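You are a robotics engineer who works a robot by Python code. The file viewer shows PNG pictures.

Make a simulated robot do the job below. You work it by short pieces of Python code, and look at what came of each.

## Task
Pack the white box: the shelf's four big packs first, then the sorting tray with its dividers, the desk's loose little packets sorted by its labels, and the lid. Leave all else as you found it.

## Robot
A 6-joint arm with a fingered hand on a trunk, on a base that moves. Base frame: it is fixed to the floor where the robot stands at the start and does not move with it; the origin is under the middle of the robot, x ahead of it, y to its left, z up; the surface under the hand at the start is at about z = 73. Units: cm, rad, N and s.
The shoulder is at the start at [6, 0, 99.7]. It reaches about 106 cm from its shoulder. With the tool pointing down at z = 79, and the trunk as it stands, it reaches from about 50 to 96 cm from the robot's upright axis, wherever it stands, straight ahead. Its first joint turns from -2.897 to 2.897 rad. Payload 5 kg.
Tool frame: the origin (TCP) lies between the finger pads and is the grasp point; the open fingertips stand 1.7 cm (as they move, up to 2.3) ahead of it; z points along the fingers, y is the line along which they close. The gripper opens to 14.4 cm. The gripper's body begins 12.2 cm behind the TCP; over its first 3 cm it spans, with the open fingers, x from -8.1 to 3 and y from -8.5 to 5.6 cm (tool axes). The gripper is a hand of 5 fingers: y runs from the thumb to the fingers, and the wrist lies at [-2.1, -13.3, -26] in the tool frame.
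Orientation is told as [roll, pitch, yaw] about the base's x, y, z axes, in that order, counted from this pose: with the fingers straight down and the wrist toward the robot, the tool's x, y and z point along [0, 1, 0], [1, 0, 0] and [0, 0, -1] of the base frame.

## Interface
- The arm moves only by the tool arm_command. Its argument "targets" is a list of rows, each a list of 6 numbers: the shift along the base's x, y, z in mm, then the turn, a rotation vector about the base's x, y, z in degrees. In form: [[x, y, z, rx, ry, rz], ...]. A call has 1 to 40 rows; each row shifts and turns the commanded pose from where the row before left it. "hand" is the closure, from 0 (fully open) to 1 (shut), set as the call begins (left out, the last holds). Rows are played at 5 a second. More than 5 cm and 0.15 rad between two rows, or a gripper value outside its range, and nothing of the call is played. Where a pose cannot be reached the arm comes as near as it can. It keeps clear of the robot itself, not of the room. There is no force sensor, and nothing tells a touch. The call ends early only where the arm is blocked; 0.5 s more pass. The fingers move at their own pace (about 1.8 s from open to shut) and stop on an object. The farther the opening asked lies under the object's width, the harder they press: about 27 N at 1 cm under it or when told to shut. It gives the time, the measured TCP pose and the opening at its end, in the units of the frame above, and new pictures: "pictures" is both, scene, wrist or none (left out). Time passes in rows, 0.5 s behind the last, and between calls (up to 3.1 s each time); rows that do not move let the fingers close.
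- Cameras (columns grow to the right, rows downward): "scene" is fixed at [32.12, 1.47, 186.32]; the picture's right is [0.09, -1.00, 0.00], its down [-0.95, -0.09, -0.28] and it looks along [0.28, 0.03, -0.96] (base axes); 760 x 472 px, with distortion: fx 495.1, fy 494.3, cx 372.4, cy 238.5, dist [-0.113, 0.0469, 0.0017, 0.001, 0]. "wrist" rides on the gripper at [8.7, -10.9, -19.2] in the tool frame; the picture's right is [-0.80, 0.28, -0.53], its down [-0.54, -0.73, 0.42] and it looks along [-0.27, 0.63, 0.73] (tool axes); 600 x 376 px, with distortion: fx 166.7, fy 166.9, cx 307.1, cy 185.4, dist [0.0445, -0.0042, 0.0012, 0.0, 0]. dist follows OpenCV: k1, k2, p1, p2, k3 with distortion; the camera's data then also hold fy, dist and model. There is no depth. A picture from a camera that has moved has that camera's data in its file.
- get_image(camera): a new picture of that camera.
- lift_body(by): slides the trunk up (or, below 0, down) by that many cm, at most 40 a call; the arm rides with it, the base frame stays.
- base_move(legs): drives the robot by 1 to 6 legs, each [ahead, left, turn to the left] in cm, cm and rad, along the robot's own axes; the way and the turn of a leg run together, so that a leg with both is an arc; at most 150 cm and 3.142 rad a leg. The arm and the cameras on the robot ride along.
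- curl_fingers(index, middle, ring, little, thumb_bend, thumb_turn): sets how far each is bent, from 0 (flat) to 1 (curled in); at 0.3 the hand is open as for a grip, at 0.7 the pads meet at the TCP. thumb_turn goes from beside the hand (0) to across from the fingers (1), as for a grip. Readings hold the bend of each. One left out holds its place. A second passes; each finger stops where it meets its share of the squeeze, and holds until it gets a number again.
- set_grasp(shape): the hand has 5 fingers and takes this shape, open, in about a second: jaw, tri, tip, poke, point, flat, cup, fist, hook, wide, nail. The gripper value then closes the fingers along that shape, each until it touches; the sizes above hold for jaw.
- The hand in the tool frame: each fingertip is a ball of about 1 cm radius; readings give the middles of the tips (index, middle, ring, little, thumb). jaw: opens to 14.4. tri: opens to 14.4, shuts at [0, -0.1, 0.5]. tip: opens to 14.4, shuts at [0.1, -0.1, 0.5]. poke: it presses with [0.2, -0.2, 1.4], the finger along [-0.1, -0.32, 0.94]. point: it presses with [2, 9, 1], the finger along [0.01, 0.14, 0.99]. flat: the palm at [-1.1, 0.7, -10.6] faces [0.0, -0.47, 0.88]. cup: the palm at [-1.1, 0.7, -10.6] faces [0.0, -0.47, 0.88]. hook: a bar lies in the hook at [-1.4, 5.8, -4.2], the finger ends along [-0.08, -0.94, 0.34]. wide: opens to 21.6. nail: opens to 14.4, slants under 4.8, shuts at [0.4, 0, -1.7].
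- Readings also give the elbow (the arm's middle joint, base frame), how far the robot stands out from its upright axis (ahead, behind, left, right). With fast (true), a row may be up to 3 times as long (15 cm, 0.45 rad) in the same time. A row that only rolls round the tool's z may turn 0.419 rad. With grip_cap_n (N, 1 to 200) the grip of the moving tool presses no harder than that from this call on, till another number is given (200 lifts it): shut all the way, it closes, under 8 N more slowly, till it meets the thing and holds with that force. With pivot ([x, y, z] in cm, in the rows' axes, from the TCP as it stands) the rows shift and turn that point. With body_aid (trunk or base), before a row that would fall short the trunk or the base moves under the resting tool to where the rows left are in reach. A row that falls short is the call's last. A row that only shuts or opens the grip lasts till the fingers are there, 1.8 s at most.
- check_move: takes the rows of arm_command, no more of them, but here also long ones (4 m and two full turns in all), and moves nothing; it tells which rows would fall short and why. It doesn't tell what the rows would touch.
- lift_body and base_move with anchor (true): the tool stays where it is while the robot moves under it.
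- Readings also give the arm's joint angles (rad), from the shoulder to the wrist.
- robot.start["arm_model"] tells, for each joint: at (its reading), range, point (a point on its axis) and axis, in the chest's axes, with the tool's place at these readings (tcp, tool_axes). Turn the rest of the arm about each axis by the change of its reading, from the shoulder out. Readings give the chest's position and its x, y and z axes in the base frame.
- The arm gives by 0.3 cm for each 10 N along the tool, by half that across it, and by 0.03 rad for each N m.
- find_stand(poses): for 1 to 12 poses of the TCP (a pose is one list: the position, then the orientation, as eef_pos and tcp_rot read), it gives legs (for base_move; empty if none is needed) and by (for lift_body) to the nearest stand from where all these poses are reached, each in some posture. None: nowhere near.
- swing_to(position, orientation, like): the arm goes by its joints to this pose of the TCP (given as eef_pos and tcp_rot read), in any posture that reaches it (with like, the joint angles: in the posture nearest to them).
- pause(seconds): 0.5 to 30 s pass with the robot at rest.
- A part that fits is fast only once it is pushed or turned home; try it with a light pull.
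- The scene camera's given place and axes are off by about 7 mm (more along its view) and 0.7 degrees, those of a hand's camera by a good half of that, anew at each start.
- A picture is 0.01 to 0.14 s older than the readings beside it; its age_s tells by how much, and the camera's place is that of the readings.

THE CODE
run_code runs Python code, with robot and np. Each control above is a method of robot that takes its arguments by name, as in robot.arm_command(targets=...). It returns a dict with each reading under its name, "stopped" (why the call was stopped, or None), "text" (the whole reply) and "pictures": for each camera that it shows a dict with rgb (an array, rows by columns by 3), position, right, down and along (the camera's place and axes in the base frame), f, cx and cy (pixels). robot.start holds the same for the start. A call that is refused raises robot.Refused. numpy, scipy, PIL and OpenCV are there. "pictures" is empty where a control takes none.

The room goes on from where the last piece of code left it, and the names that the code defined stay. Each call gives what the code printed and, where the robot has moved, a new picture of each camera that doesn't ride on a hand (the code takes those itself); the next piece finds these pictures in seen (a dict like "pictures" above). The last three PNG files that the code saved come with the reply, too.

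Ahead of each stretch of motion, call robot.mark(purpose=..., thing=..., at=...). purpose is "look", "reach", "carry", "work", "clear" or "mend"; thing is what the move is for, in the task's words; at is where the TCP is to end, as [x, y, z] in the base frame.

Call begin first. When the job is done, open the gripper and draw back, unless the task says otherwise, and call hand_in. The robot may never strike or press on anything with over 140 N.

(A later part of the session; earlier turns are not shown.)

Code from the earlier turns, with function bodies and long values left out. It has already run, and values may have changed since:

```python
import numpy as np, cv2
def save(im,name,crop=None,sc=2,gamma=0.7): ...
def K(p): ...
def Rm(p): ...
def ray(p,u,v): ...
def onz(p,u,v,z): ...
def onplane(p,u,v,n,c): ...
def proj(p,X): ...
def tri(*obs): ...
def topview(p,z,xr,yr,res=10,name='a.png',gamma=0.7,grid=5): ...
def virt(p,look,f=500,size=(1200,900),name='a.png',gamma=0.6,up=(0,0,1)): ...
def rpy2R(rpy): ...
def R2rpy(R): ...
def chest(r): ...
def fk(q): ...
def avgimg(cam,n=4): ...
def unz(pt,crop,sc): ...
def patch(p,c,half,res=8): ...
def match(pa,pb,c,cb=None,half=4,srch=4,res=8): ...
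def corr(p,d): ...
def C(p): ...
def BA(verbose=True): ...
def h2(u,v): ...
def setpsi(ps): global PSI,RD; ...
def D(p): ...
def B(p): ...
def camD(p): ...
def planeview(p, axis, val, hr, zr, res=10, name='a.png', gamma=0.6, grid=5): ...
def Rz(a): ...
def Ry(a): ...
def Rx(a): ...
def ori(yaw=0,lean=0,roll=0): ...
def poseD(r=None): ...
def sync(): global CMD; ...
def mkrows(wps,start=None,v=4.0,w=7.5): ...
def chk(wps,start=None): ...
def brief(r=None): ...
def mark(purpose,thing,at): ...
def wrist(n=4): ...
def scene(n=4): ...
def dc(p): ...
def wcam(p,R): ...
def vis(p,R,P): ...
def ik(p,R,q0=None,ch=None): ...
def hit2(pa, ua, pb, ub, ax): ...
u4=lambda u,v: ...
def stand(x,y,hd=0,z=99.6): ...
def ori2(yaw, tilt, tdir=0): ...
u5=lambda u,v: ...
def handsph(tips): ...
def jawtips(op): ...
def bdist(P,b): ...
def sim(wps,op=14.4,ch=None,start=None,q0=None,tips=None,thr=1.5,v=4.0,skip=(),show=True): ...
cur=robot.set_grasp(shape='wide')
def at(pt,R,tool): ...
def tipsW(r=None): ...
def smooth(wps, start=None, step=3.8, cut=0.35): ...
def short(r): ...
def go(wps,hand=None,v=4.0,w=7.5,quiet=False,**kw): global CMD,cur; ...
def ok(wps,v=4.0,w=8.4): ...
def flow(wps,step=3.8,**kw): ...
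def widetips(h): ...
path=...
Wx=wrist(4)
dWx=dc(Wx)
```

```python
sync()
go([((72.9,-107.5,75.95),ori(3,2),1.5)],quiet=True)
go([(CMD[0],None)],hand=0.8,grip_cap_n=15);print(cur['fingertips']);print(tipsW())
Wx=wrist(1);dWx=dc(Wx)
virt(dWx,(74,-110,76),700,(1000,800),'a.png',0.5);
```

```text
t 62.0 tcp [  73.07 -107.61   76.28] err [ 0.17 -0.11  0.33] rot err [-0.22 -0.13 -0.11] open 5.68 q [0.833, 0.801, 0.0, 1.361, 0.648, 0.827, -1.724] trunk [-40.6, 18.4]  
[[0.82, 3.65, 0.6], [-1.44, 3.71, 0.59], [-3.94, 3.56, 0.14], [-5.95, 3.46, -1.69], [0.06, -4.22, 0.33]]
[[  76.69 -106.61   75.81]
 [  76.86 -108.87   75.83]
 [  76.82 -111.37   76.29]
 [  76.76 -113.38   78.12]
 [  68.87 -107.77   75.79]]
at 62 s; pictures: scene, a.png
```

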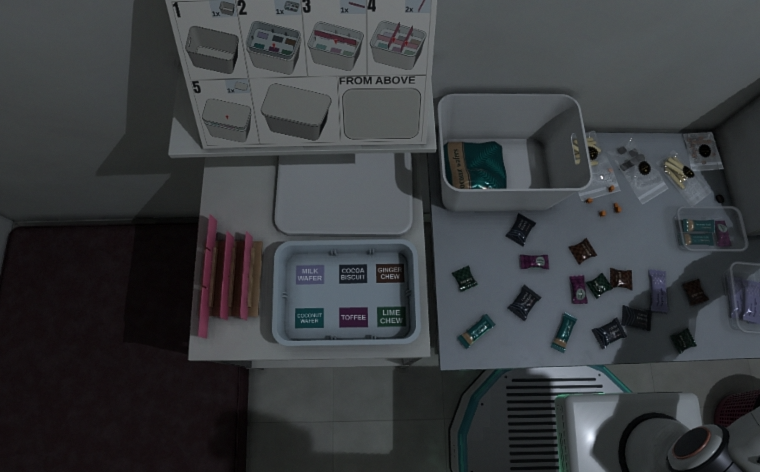

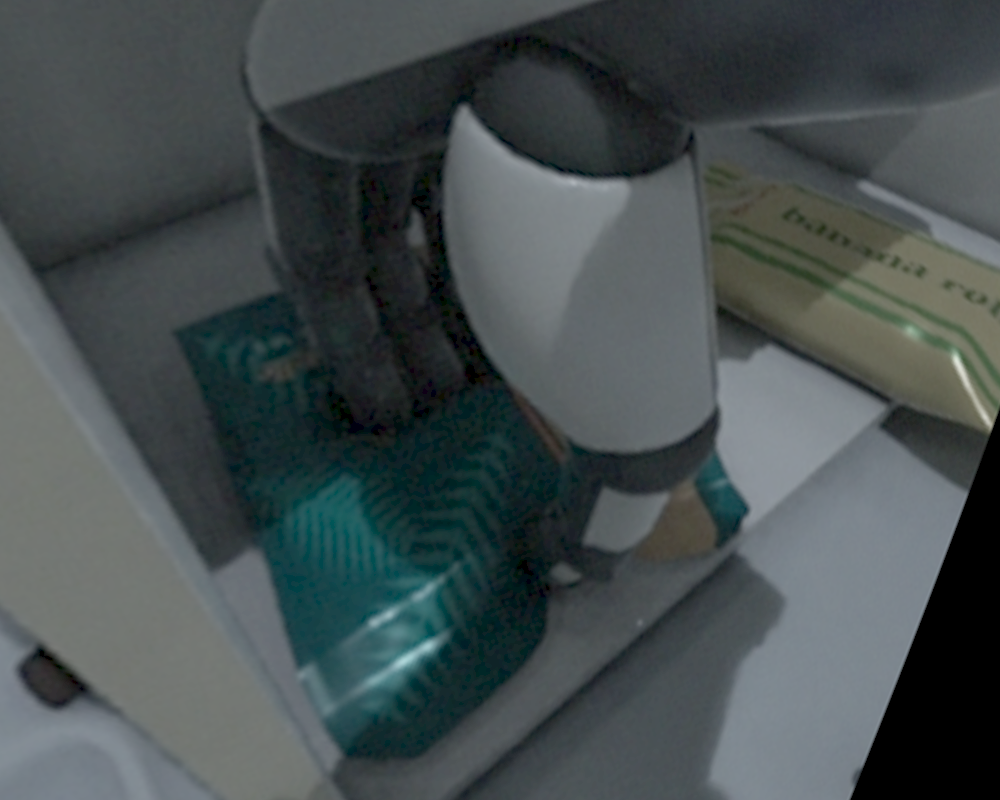

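```python
mark('carry',"big pack (lower left, teal) into the white box",(82,-40.5,78))
path=[((72,-107.8,78.6),ori(3,6)),((65,-108,82),ori(3,9))]
sim(path,op=4,thr=2.5)
go([(*path[0],1.2),(*path[1],2.5)]);print(cur['fingertips'])
Wx=wrist(2);dWx=dc(Wx)
virt(dWx,(66,-108,79),600,(1000,800),'a.png',0.5);
```

```text
0 [  72.  -107.8   78.6] err 0.0 dq 0.12 min|q6| 0.86 [ 0.87  0.74  0.    1.42  0.74  0.86 -1.84] {'sh0': (2.4, 'ttip')}
1 [  65. -108.   82.] err 0.0 dq 0.10 min|q6| 0.89 [ 0.98  0.59  0.    1.61  0.81  0.94 -2.03] {}
t 63.9 tcp [  65.06 -108.1    82.19] err [ 0.06 -0.1   0.19] rot err [-0.05 -0.17 -0.11] open 4.29 q [0.984, 0.59, 0.0, 1.611, 0.812, 0.937, -2.032] trunk [-40.6, 18.4]  
[[0.87, 3.09, 0.46], [-1.63, 3.1, 0.48], [-3.86, 3.18, -0.02], [-5.95, 3.46, -1.69], [0.03, -3.26, 0.42]]
at 64 s; pictures: scene, a.png
```

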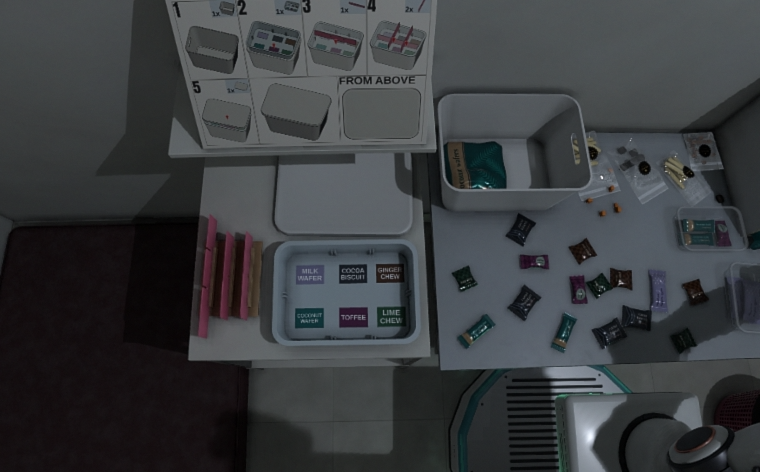

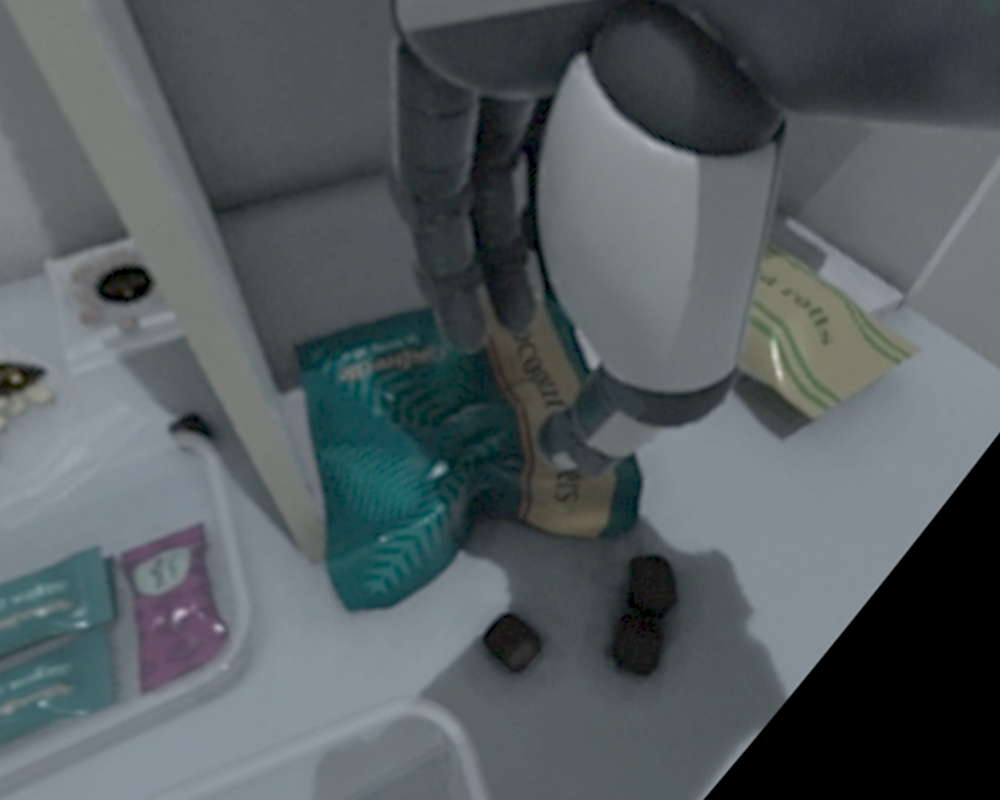

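```python
Wx=wrist(4);dWx=dc(Wx)
topview(dWx,75.6,(50,90),(-135,-92),24,'b.png',0.5);
```

```text
at 65 s; pictures: b.png
```

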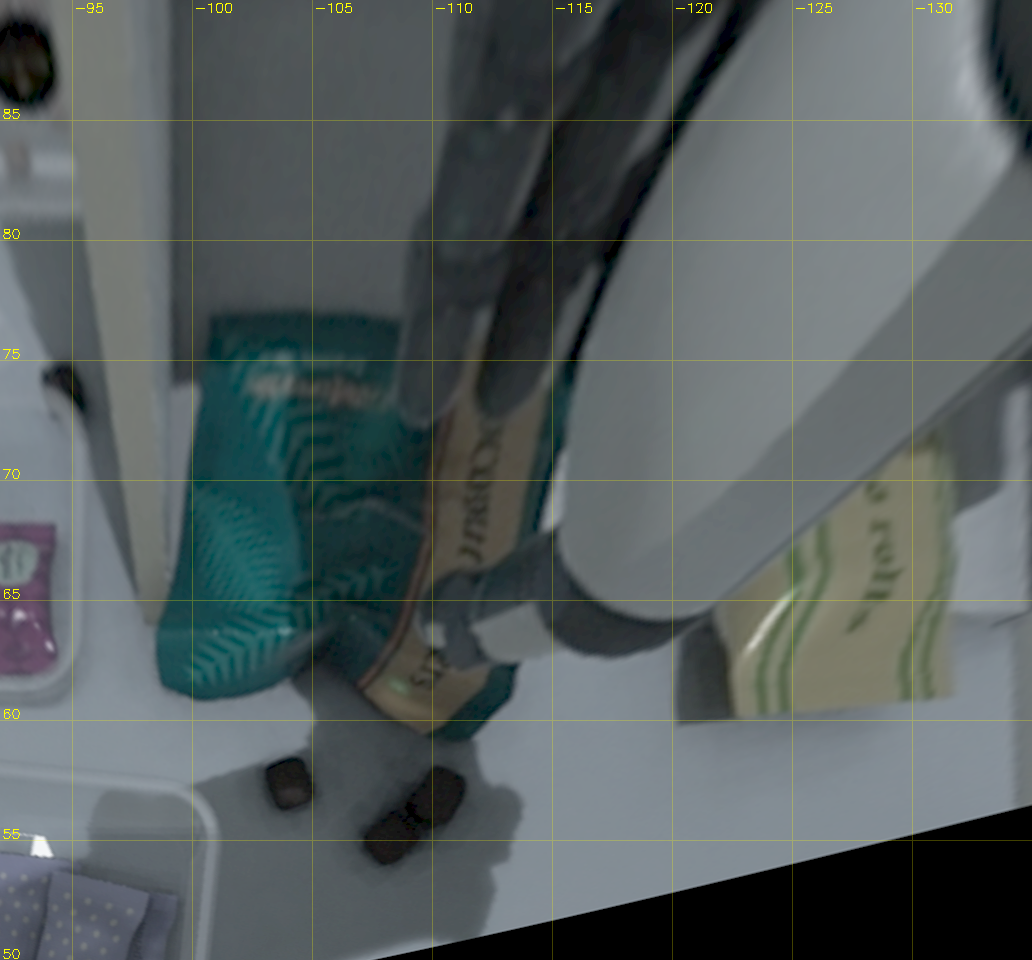

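```python
mark('mend',"big pack (lower left, teal): grip it again",(69.7,-106.5,75.8))
path=[((69.5,-106.6,80),ori(0,3)),((69.7,-106.5,75.6),ori(0,0))]
sim(path,tips=widetips(0.26),thr=2.0)
go([(*path[0],1.0)],hand=0.26,quiet=True);print(cur['fingertips'])
go([(*path[1],1.5)]);print(tipsW())
go([(CMD[0]+[0,0,0.3],None)],hand=0.6,quiet=True)
go([(CMD[0],None)],hand=0.95);print(cur['fingertips']);print(tipsW())
Wx=wrist(1);dWx=dc(Wx)
virt(dWx,(70,-108,76),700,(1000,800),'a.png',0.5);
```

```text
0 [  69.5 -106.6   80. ] err 0.0 dq 0.16 min|q6| 0.81 [ 0.86  0.65  0.    1.52  0.68  0.81 -1.73] {}
1 [  69.7 -106.5   75.6] err 0.0 dq 0.04 min|q6| 0.76 [ 0.84  0.73  0.    1.49  0.66  0.76 -1.69] {'desk': (1.6, 'tip1'), 'sh0': (0.4, 'tip1'), 'choc': (0.5, 'ttip')}
[[0.71, 8.75, 0.2], [-1.58, 8.98, 0.05], [-3.9, 8.9, -0.38], [-6.05, 8.78, -3.16], [0.01, -9.11, -0.21]]
t 68.4 tcp [  69.8  -106.58   75.53] err [ 0.1  -0.08 -0.07] rot err [-0.11  0.29  0.03] open 15.67 q [0.841, 0.728, 0.0, 1.491, 0.648, 0.759, -1.686] trunk [-40.6, 18.4]  
[[  78.55 -105.86   75.28]
 [  78.78 -108.15   75.44]
 [  78.71 -110.47   75.87]
 [  78.6  -112.62   78.66]
 [  60.69 -106.57   75.79]]
t 69.8 tcp [  69.63 -106.63   75.94] err [-0.07 -0.13  0.04] rot err [-0.23  0.17  0.03] open 8.42 q [0.845, 0.723, 0.0, 1.491, 0.646, 0.763, -1.686] trunk [-40.6, 18.4]  
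[[0.82, 4.38, 0.73], [-1.55, 4.77, 0.64], [-3.86, 4.9, 0.09], [-6.07, 5.78, -1.76], [0.0, -5.95, 0.38]]
[[  74.   -105.81   75.19]
 [  74.4  -108.18   75.29]
 [  74.53 -110.49   75.85]
 [  75.42 -112.69   77.71]
 [  63.68 -106.63   75.58]]
at 70 s; pictures: scene, a.png
```

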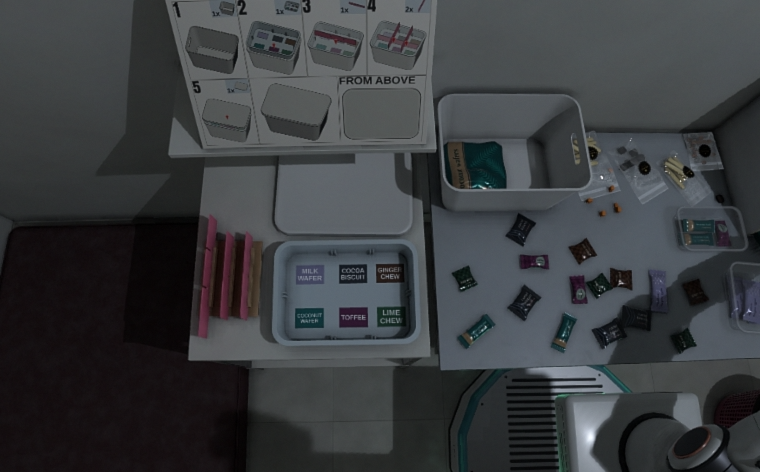

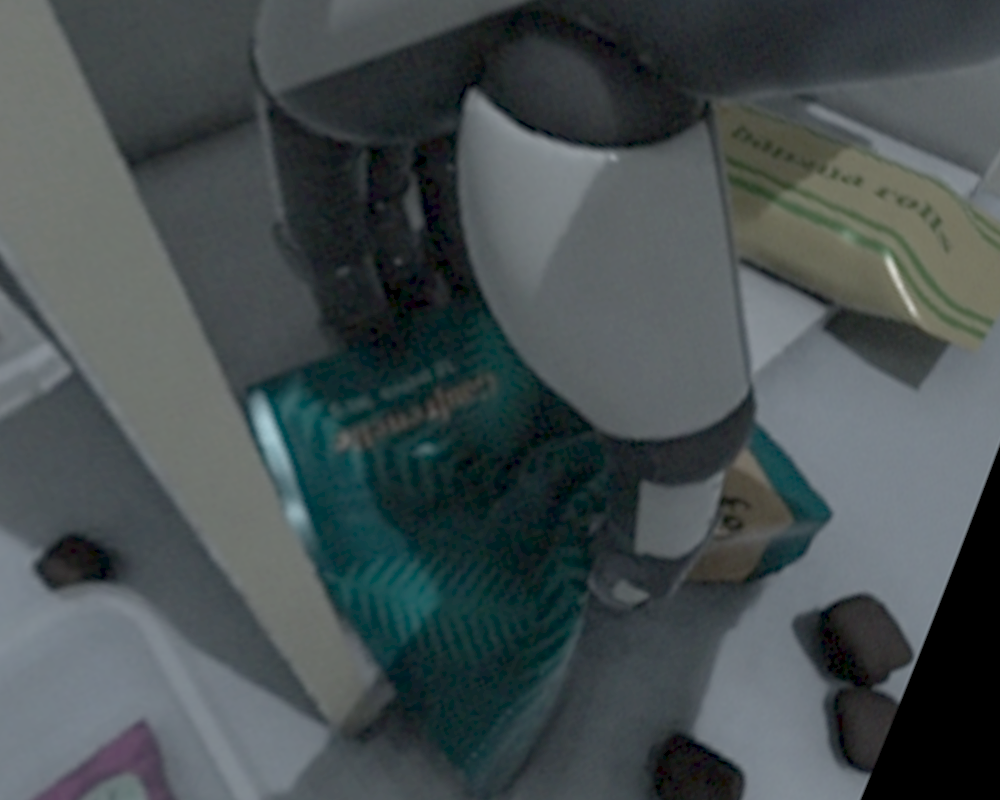

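```python
mark('carry',"big pack (lower left, teal) into the white box",(82,-40.5,78))
go([((69.3,-107.3,78),ori(0,2),1.0),((67.5,-108,82.5),ori(1,7),2.0)]);print(cur['fingertips'])
Wx=wrist(2);dWx=dc(Wx)
virt(dWx,(66,-108,79),600,(1000,800),'a.png',0.5);
```

```text
t 71.6 tcp [  67.38 -108.1    82.6 ] err [-0.12 -0.1   0.1 ] rot err [0.06 0.07 0.07] open 0.64 q [0.932, 0.607, 0.0, 1.552, 0.75, 0.887, -1.878] trunk [-40.6, 18.4]  
[[0.81, -0.16, 0.39], [-1.57, 0.15, 0.4], [-3.88, 0.24, -0.01], [-6.22, 0.66, -1.74], [0.05, -2.55, 0.23]]
at 72 s; pictures: scene, a.png
```

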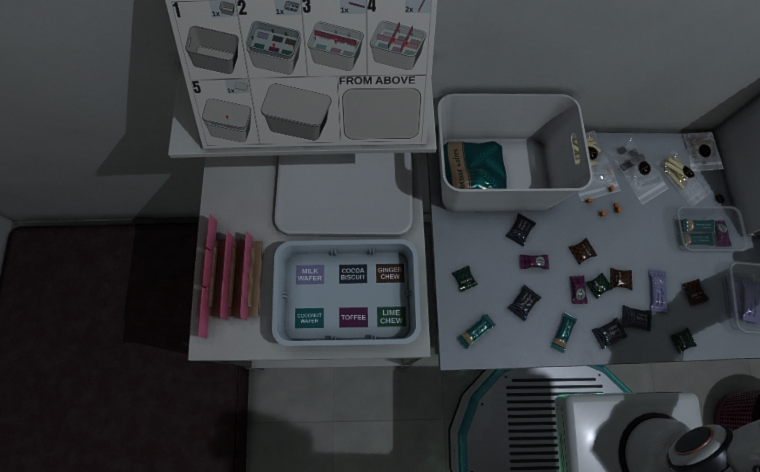

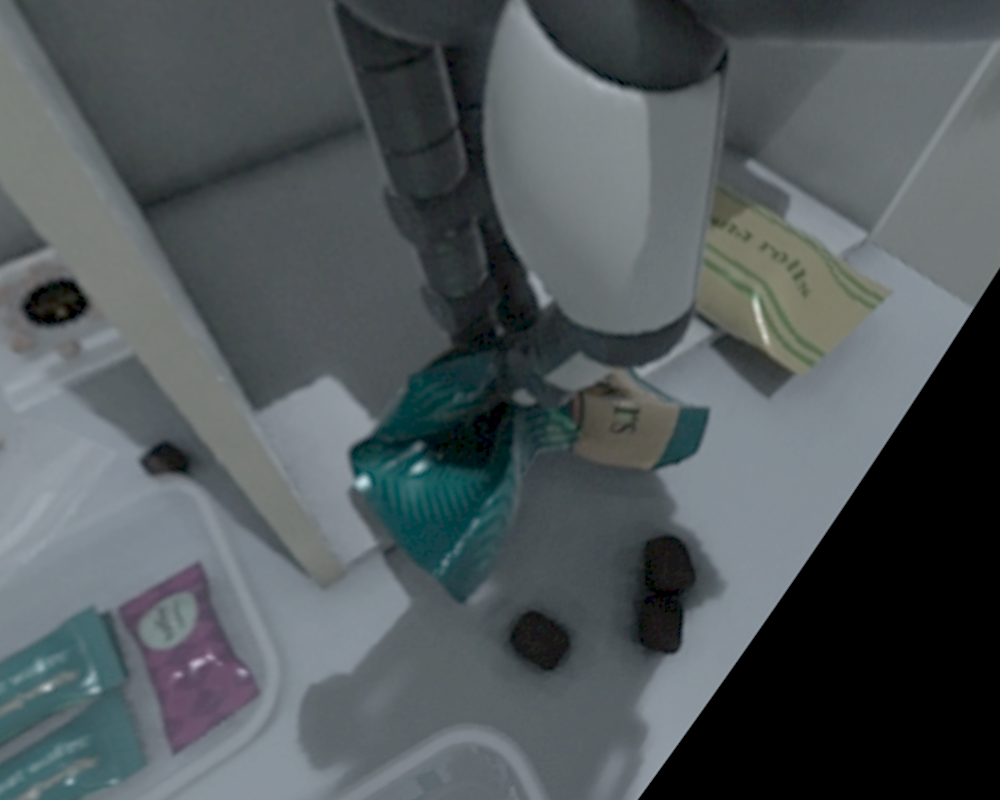

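```python
path=[((62,-108,87),ori(2,10)),((54,-104,91),ori(3,8)),((55,-88,93),ori(3,5)),((66,-68,100),ori(2,3)),((77,-50,103),ori(0,2)),((83.3,-41,101),ori(0,0))]
sim(path,op=2,thr=2.0)
flow(path);print(cur['fingertips'])
Wx=wrist(2);dWx=dc(Wx);save(Wx['rgb'],'a.png',None,2.2,0.6)
Sx=scene(2);save(Sx['rgb'],'b.png',(400,40,660,280),4)
```

```text
0 [  62. -108.   87.] err 0.0 dq 0.07 min|q6| 0.94 [ 1.03  0.48  0.    1.67  0.76  1.   -2.01] {}
1 [  54. -104.   91.] err 0.0 dq 0.08 min|q6| 1.03 [ 1.12  0.25  0.    1.86  0.65  1.1  -2.05] {}
2 [ 55. -88.  93.] err 0.0 dq 0.08 min|q6| 0.92 [ 0.88 -0.12  0.    2.22  0.65  0.92 -1.77] {}
3 [ 66. -68. 100.] err 0.0 dq 0.20 min|q6| 0.68 [ 0.23 -0.23  0.    2.13  0.16  0.68 -0.68] {}
4 [ 77. -50. 103.] err 0.0 dq 0.18 min|q6| 0.67 [-0.23  0.07  0.    1.75 -0.41  0.78  0.12] {}
5 [ 83.3 -41.  101. ] err 0.0 dq 0.12 min|q6| 0.81 [-0.36  0.34  0.    1.44 -0.53  0.89  0.25] {}
t 80.5 tcp [ 83.25 -40.82 101.11] err [-0.05  0.18  0.11] rot err [-0.17 -0.06 -0.03] open 1.17 q [-0.361, 0.335, 0.0, 1.443, -0.531, 0.895, 0.251] trunk [-40.6, 18.4]  
[[0.92, 1.51, 0.5], [-1.46, 1.5, 0.52], [-3.92, 1.56, -0.01], [-6.11, 1.93, -1.8], [0.03, -1.73, 0.48]]
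at 81 s; pictures: scene, a.png, b.png
```

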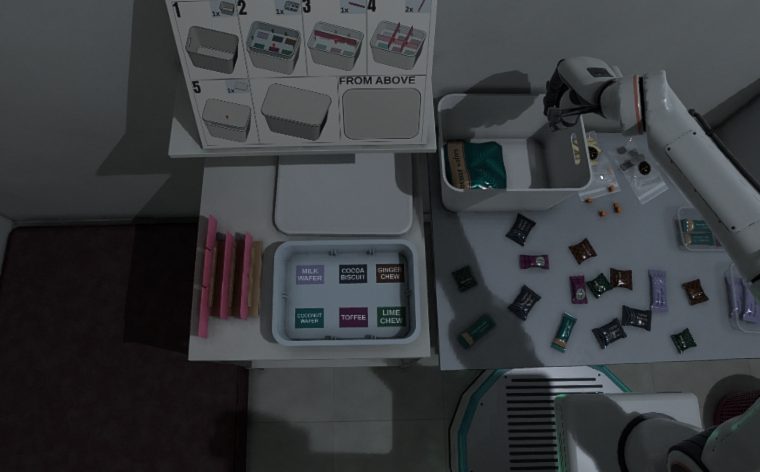

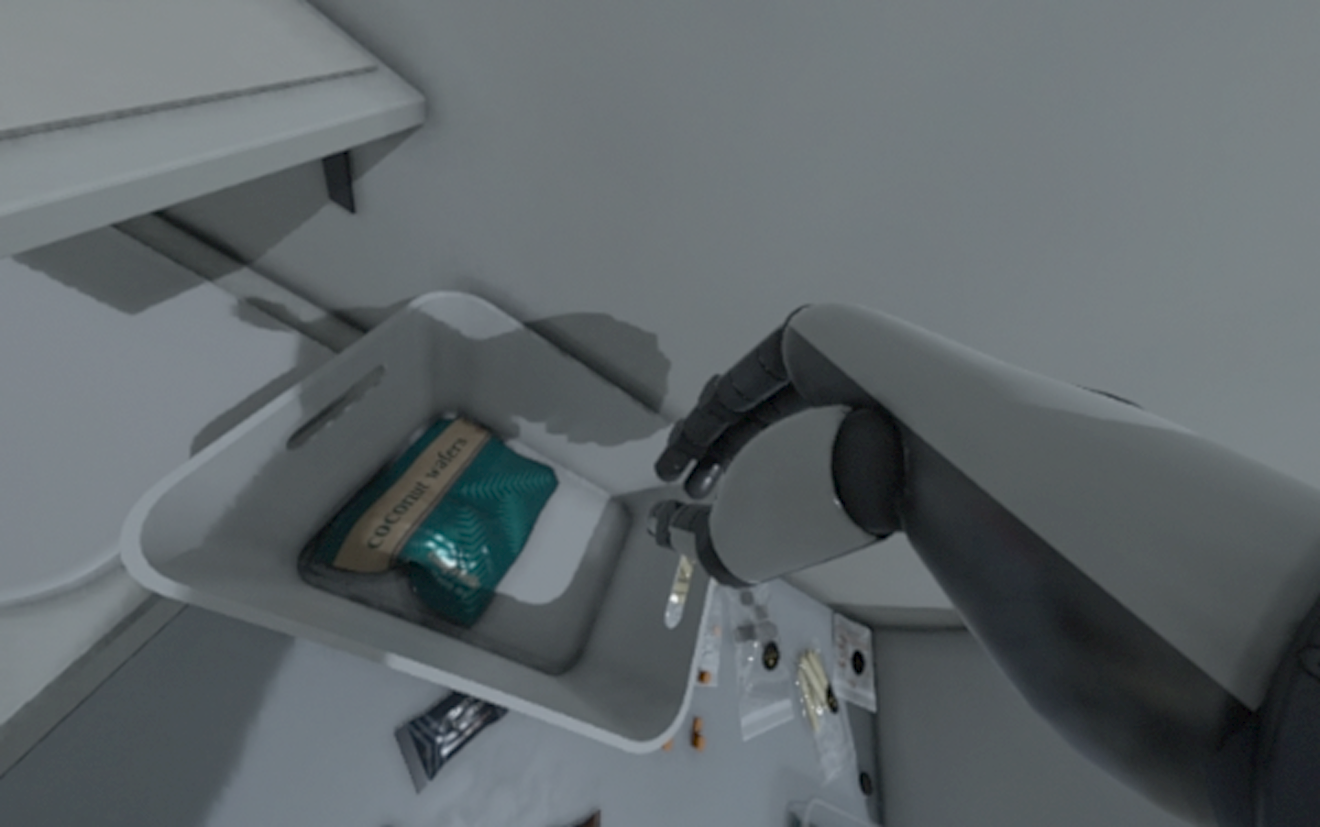

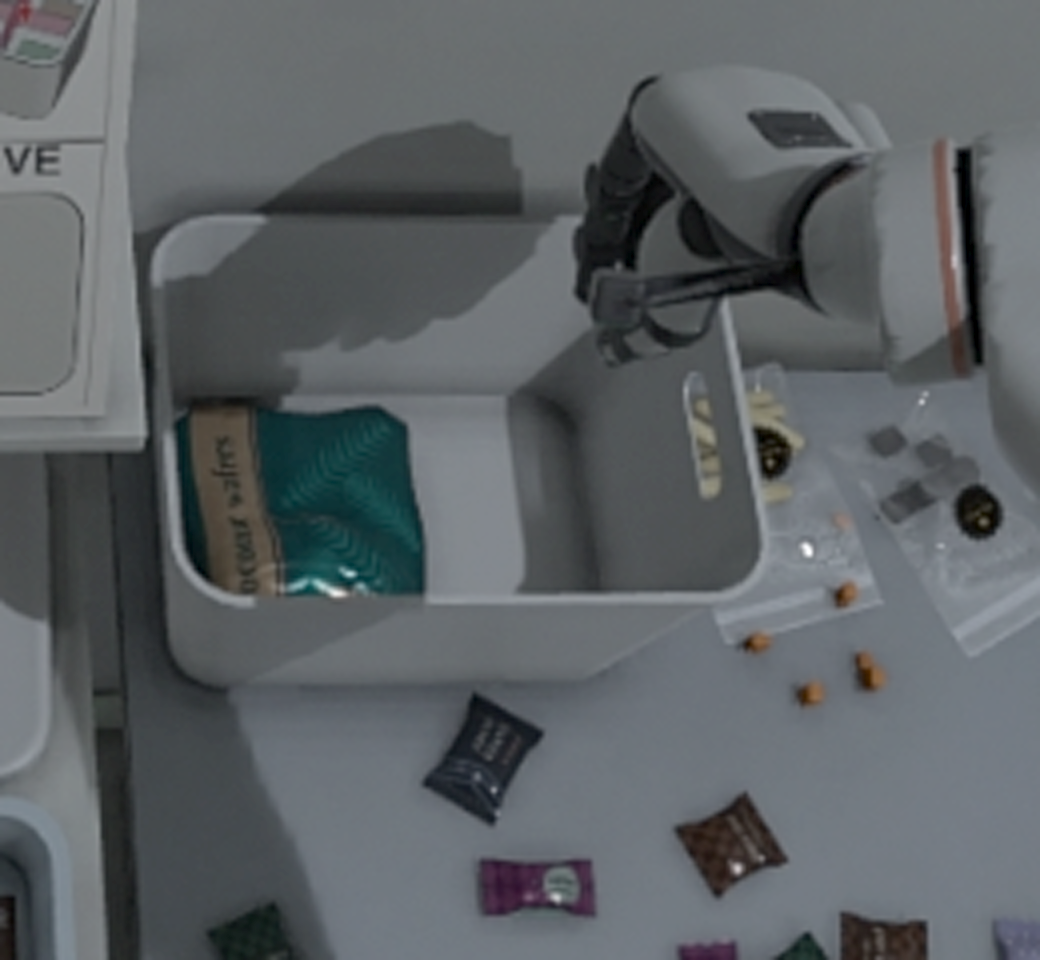

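```python
Wbox3=Wx
mark('mend',"big pack (lower left, teal) that slipped out",(53,-112,92))
path=[((77,-52,101),ori(0,2)),((65,-72,97),ori(0,3)),((54,-92,94),ori(-5,4)),((52,-113,92),ori(-10,4))]
sim(path,tips=widetips(0.2),thr=2.0)
flow(path,hand=0.2)
Wx=wrist(4);dWx=dc(Wx);save(Wx['rgb'],'a.png',None,2.2,0.6)
topview(dWx,74.5,(35,90),(-135,-80),18,'b.png',0.5);
```

```text
0 [ 77. -52. 101.] err 0.0 dq 0.11 min|q6| 0.71 [-0.18  0.06  0.    1.8  -0.35  0.71  0.08] {}
1 [ 65. -72.  97.] err 0.0 dq 0.20 min|q6| 0.60 [ 0.34 -0.21  0.    2.19  0.3   0.63 -0.85] {}
2 [ 54. -92.  94.] err 0.0 dq 0.16 min|q6| 0.66 [ 0.94 -0.1   0.    2.17  0.6   0.88 -1.64] {'shL': (1.7, 'dip2')}
3 [  52. -113.   92.] err 0.0 dq 0.10 min|q6| 0.90 [ 1.17  0.36  0.    1.66  0.54  1.03 -1.76] {'shL': (1.5, 'dip1')}
t 86.0 tcp [  52.   -113.18   91.97] err [ 0.   -0.18 -0.03] rot err [-0.31  0.22  0.15] open 17.25 q [1.166, 0.36, 0.0, 1.658, 0.531, 1.026, -1.754] trunk [-40.6, 18.4]
at 86 s; pictures: scene, a.png, b.png
```

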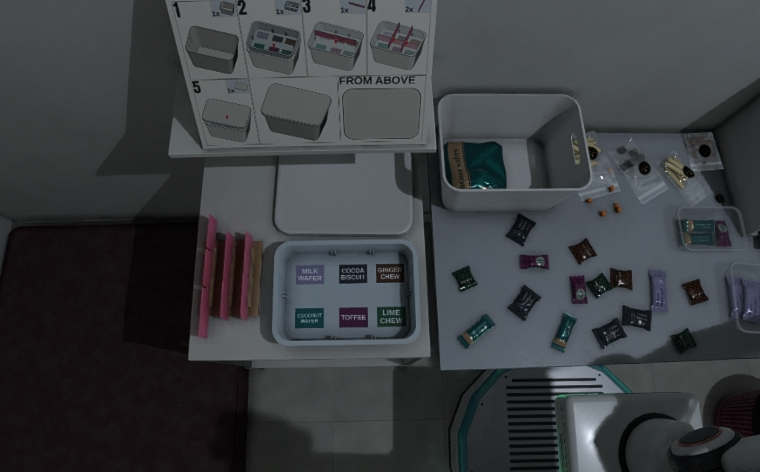

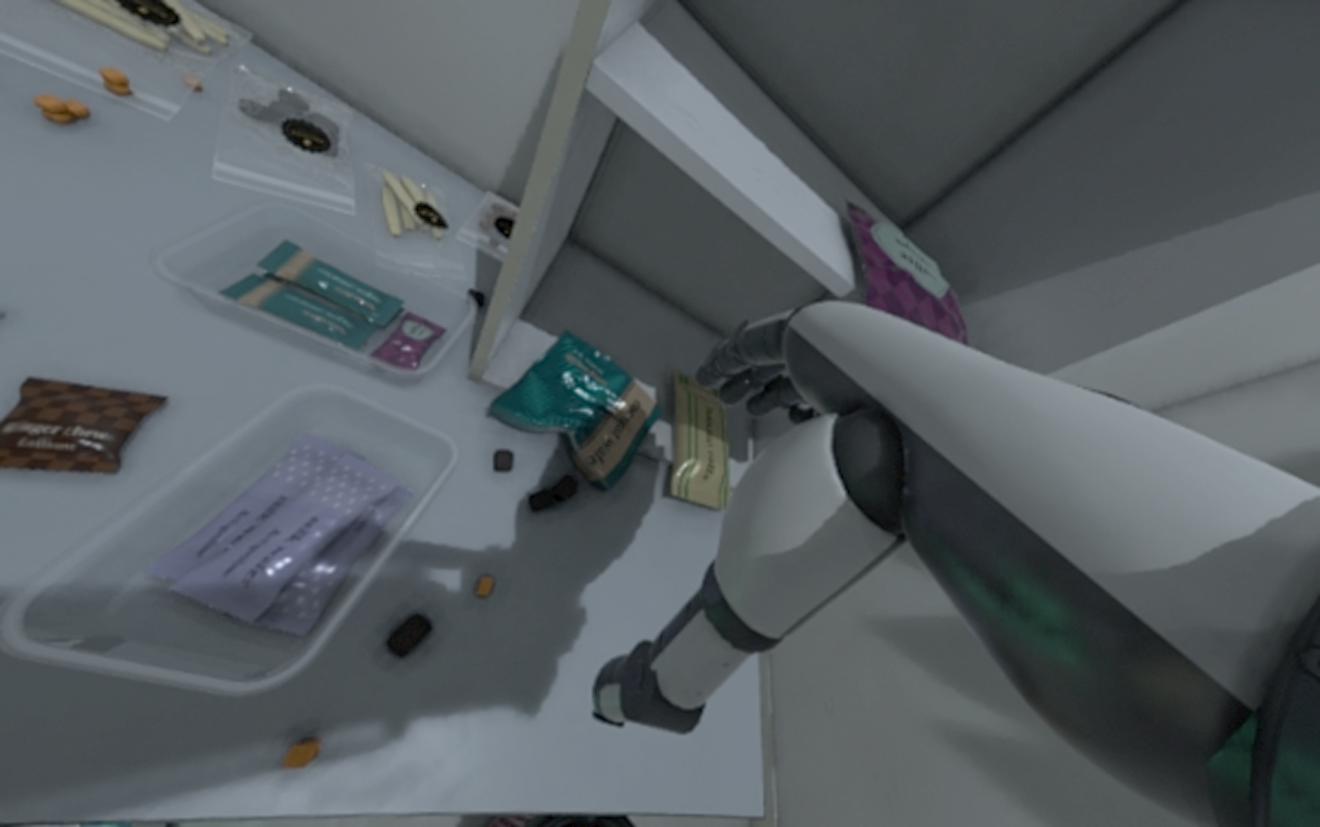

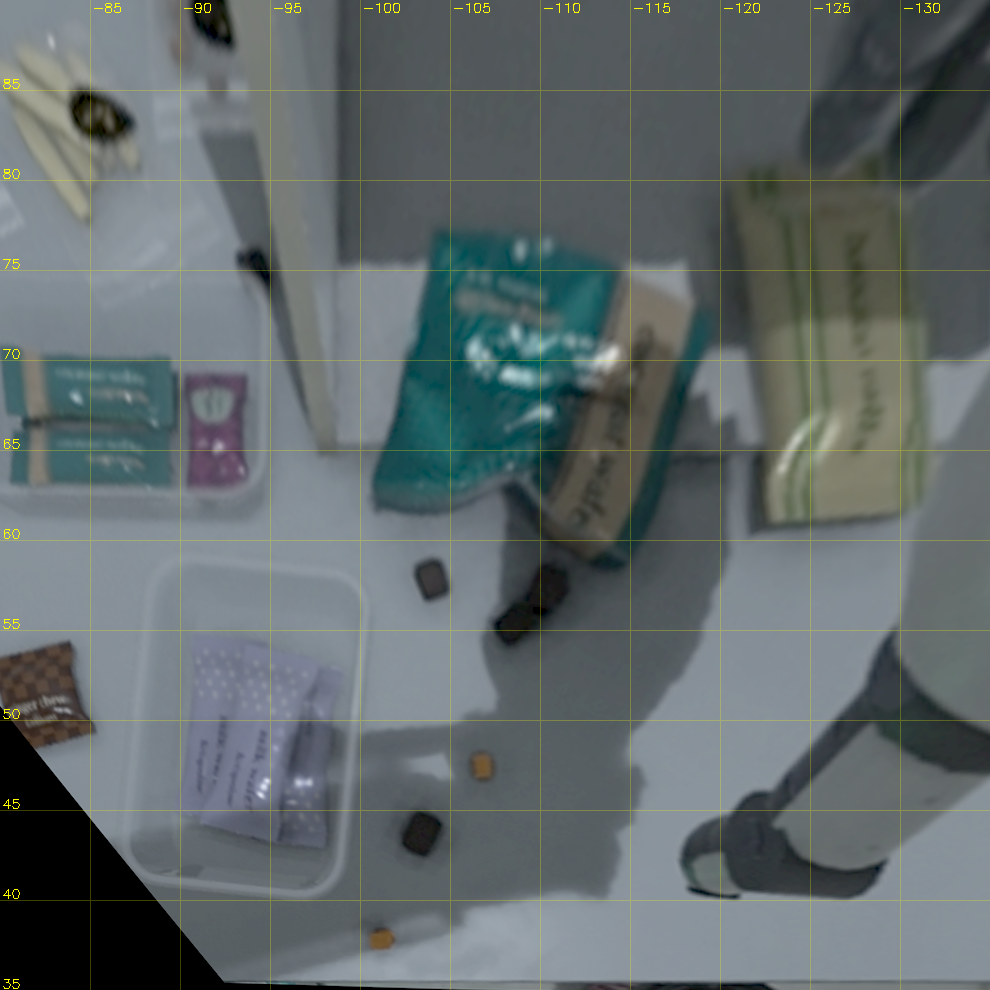

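```python
sync()
Rg=ori(-13,20);TH=widetips(0.51)[4]
g=at((61.4,-108.2,74.25),Rg,TH);print(g[0],np.array(widetips(0.51))@Rg.T+g[0])
mark('mend',"big pack (lower left, teal): grip it again",g[0])
path=[(g[0]+[-2.5,0,6],Rg),(g[0]+[-0.3,0,2.0],Rg)]
sim(path+[g],tips=widetips(0.51),thr=2.0)
flow(path,hand=0.51)
Wx=wrist(2);dWx=dc(Wx);print(tipsW())
virt(dWx,(66,-108,76),700,(1000,800),'a.png',0.5);
```

```text
[  67.17 -109.53   76.83] [[  73.3  -110.07   78.47]
 [  72.78 -112.42   78.42]
 [  72.07 -114.66   78.93]
 [  70.24 -116.6    81.16]
 [  61.4  -108.2    74.25]]
0 [  64.67 -109.53   82.83] err 0.0 dq 0.20 min|q6| 0.76 [ 1.01  0.5   0.    1.85  1.41  0.76 -2.33] {}
1 [  66.87 -109.53   78.83] err 0.0 dq 0.06 min|q6| 0.74 [ 0.98  0.6   0.    1.81  1.52  0.74 -2.42] {'choc': (1.2, 'ttip')}
2 [  67.17 -109.53   76.83] err 0.0 dq 0.06 min|q6| 0.74 [ 0.97  0.64  0.    1.8   1.57  0.74 -2.48] {'desk': (0.2, 'ttip'), 'choc': (0.4, 'ttip')}
t 87.7 tcp [  67.13 -109.55   78.97] err [ 0.26 -0.02  0.14] rot err [ 0.5   0.01 -0.03] open 10.5 q [0.976, 0.6, 0.0, 1.799, 1.497, 0.738, -2.393] trunk [-40.6, 18.4]  
[[  73.16 -110.18   80.63]
 [  72.68 -112.33   80.6 ]
 [  72.11 -114.8    81.13]
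 [  71.05 -116.78   82.92]
 [  61.25 -108.21   76.3 ]]
at 88 s; pictures: scene, a.png
```

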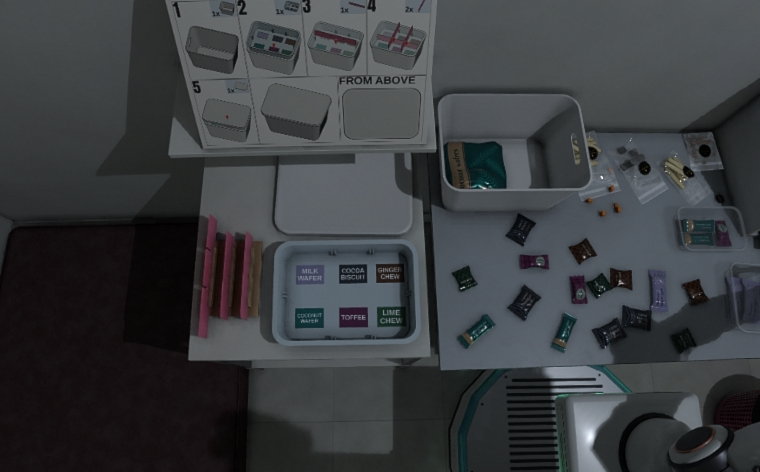

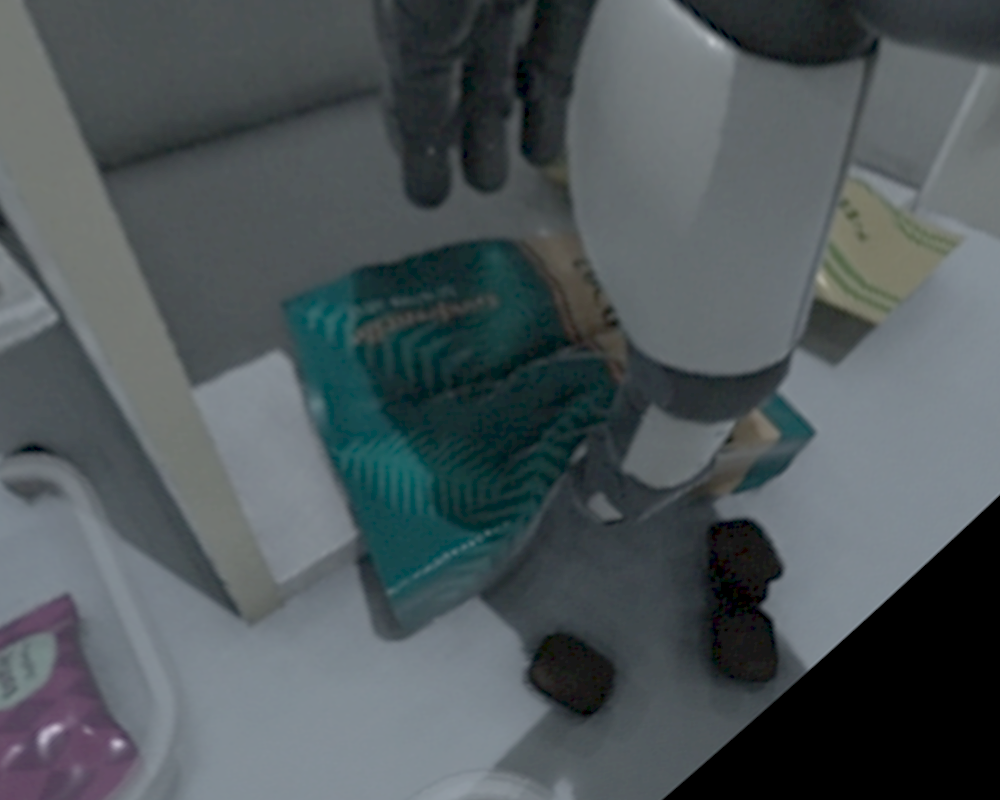

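```python
sync()
go([(g[0]+[0,0,-0.05],Rg,1.2)],quiet=True)
go([(CMD[0],None)],hand=1.0,grip_cap_n=25);print(cur['fingertips']);print(tipsW())
Wx=wrist(1);dWx=dc(Wx)
virt(dWx,(66,-108,76),700,(1000,800),'a.png',0.5);
```

```text
t 93.6 tcp [  66.94 -109.48   76.8 ] err [-0.23  0.05  0.02] rot err [-0.23 -0.06 -0.11] open 5.7 q [0.974, 0.639, 0.0, 1.808, 1.578, 0.74, -2.496] trunk [-40.6, 18.4]  
[[0.81, 3.32, 0.6], [-1.48, 3.59, 0.62], [-3.91, 3.62, 0.03], [-6.03, 5.78, -1.64], [0.01, -4.33, 0.44]]
[[  70.36 -109.44   77.38]
 [  70.09 -111.73   77.46]
 [  69.37 -114.06   78.03]
 [  70.31 -116.44   80.35]
 [  63.12 -108.59   74.9 ]]
at 94 s; pictures: scene, a.png
```

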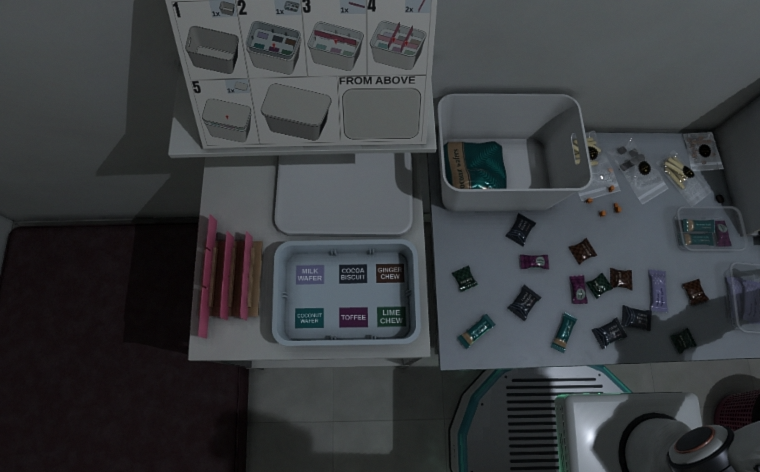

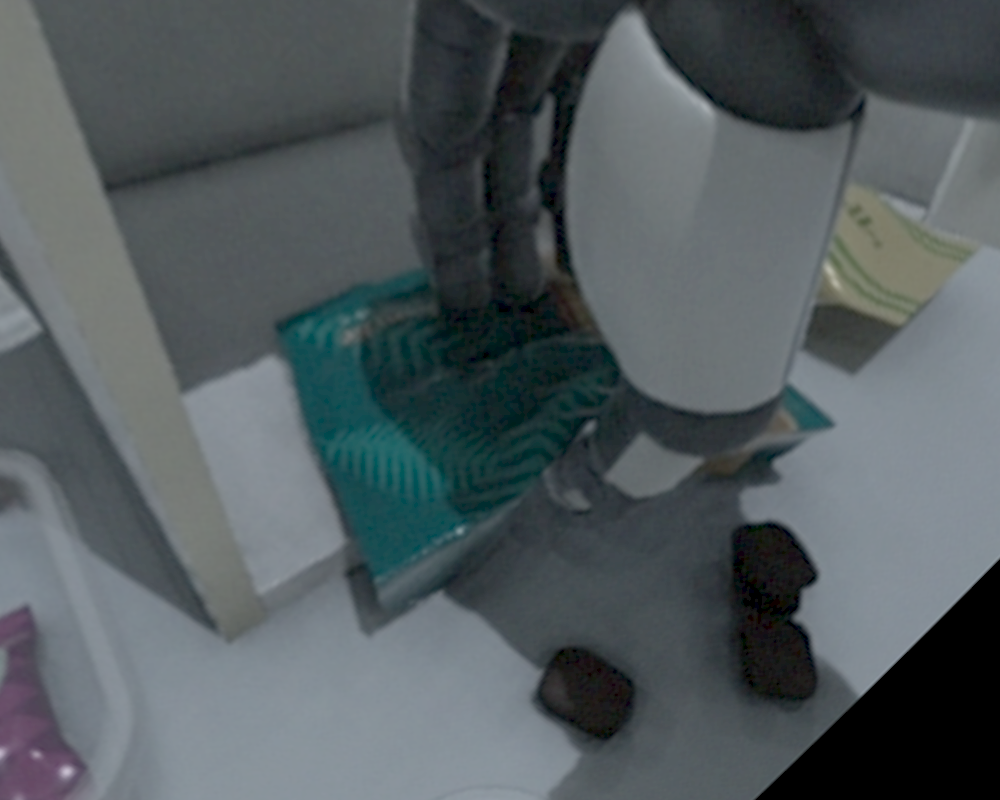

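```python
Wx=wrist(4);dWx=dc(Wx)
virt(dWx,(66,-108,76),900,(1000,800),'a.png',0.5);
```

```text
at 95 s; pictures: a.png
```

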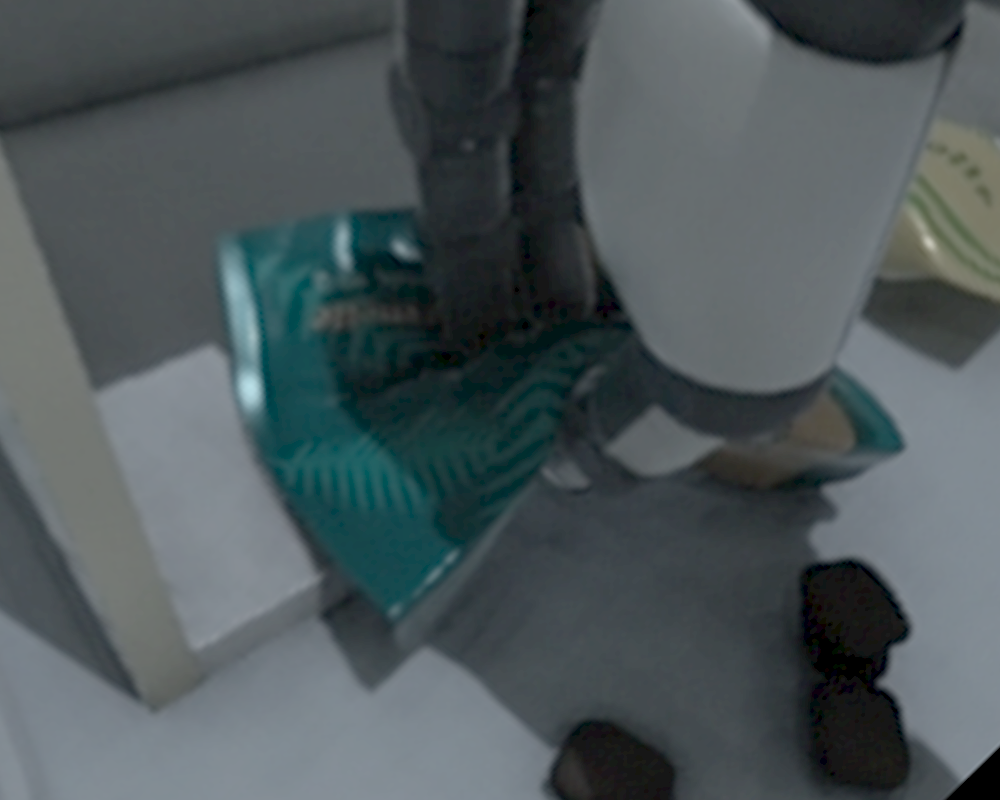

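```python
mark('carry',"big pack (lower left, teal) into the white box",(82,-40.5,78))
go([(CMD[0]+[0,0,2],None,1.0),(CMD[0]+[-1,0,7],None,2.0)]);print(cur['fingertips'])
Wx=wrist(2);dWx=dc(Wx)
virt(dWx,(66,-108,80),700,(1000,800),'a.png',0.5);
```

```text
t 97.2 tcp [  65.97 -109.52   83.86] err [-0.2   0.01  0.08] rot err [-0.38  0.03 -0.17] open 0.46 q [0.991, 0.494, 0.0, 1.827, 1.393, 0.738, -2.283] trunk [-40.6, 18.4]  
[[1.01, 0.84, 0.71], [-1.56, 0.55, 0.52], [-3.87, 0.26, 0.08], [-6.11, 5.75, -1.74], [0.14, -1.35, 0.18]]
at 97 s; pictures: scene, a.png
```

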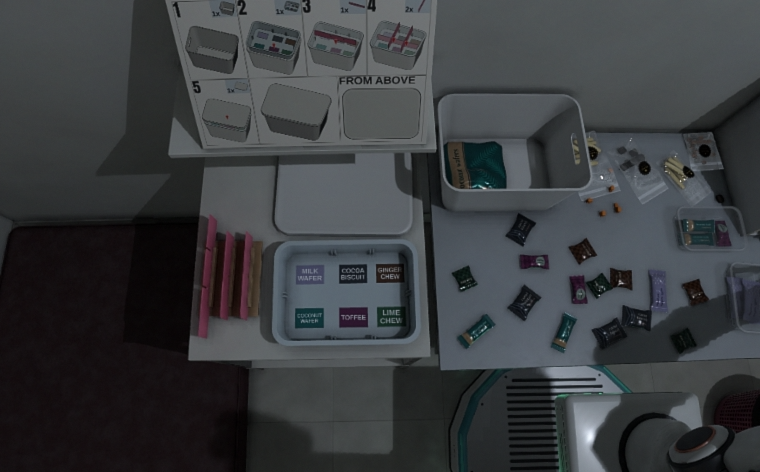

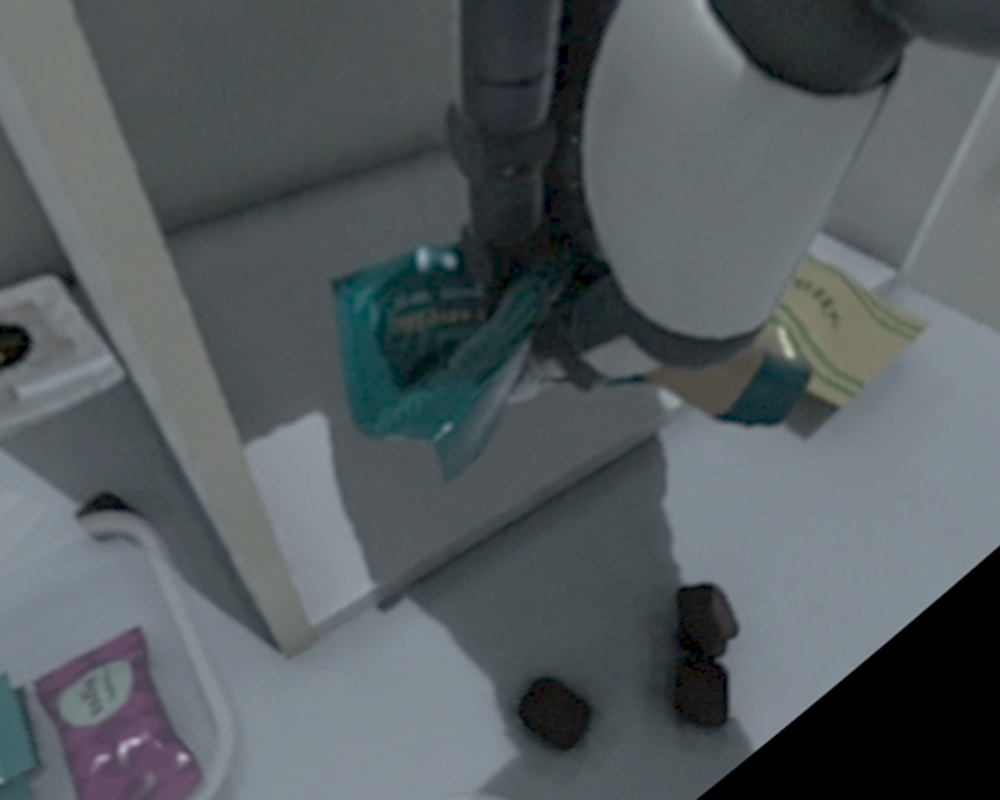

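```python
Wx=wrist(4);dWx=dc(Wx)
virt(dWx,(66,-108,80),700,(1000,800),'a.png',0.5);
```

```text
at 99 s; pictures: a.png
```

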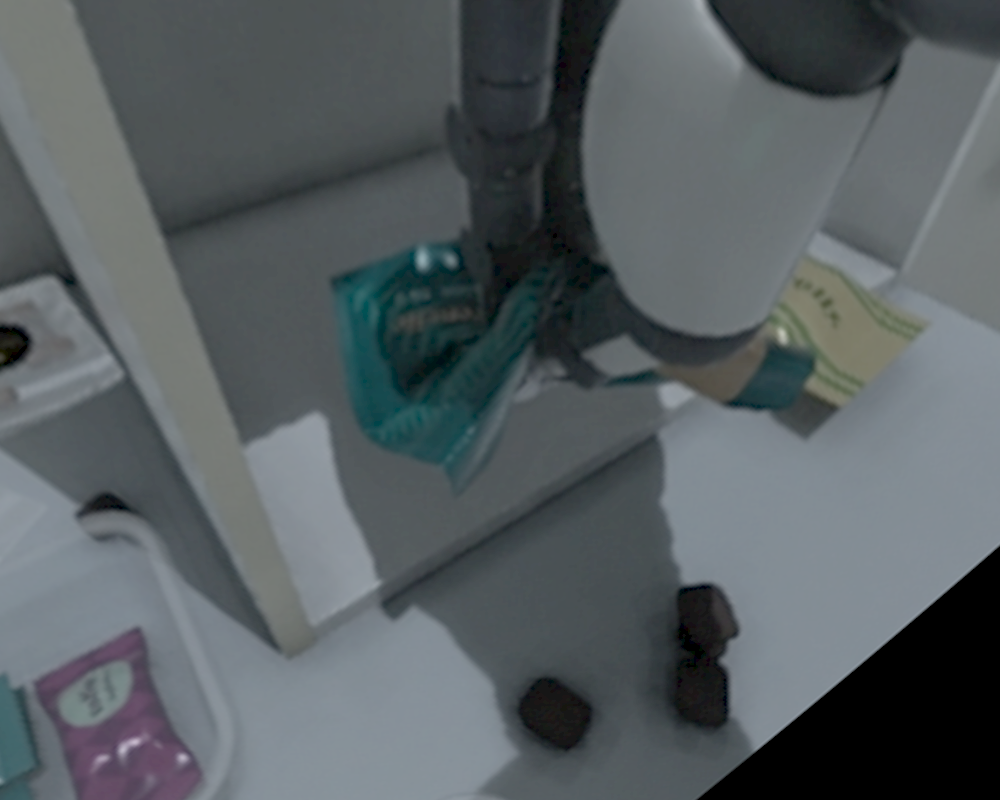

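```python
sync()
path=[((60,-109,88),ori(-8,20)),((54,-104,91),ori(-3,16)),((55,-88,93),ori(0,10)),((66,-68,100),ori(2,8)),((77,-50,103),ori(0,8)),((82,-40,101),ori(0,6))]
sim(path,op=2,thr=2.0)
flow(path);print(cur['fingertips'])
Wx=wrist(2);dWx=dc(Wx);save(Wx['rgb'],'a.png',None,2.2,0.6)
Sx=scene(2);save(Sx['rgb'],'b.png',(400,40,660,280),4)
```

```text
0 [  60. -109.   88.] err 0.0 dq 0.13 min|q6| 0.83 [ 1.11  0.39  0.    1.87  1.14  0.93 -2.25] {}
1 [  54. -104.   91.] err 0.0 dq 0.08 min|q6| 0.96 [ 1.17  0.21  0.    1.99  0.91  1.05 -2.2 ] {}
2 [ 55. -88.  93.] err 0.0 dq 0.09 min|q6| 0.88 [ 0.92 -0.15  0.    2.29  0.82  0.88 -1.89] {}
3 [ 66. -68. 100.] err 0.0 dq 0.22 min|q6| 0.57 [ 0.24 -0.28  0.    2.21  0.32  0.57 -0.78] {}
4 [ 77. -50. 103.] err 0.0 dq 0.22 min|q6| 0.52 [-0.24  0.01  0.    1.86 -0.47  0.61  0.27] {}
5 [ 82. -40. 101.] err 0.0 dq 0.10 min|q6| 0.64 [-0.4   0.25  0.    1.6  -0.63  0.73  0.46] {}
t 107.8 tcp [ 81.98 -40.18 100.97] err [-0.02 -0.18 -0.03] rot err [ 0.28 -0.36 -0.11] open 0.0 q [-0.396, 0.239, 0.0, 1.614, -0.623, 0.712, 0.463] trunk [-40.6, 18.4]  
[[1.21, 1.19, 0.84], [-1.41, 0.0, 0.39], [-3.87, 0.26, 0.08], [-6.11, 5.75, -1.74], [0.51, -0.91, 0.18]]
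at 108 s; pictures: scene, a.png, b.png
```

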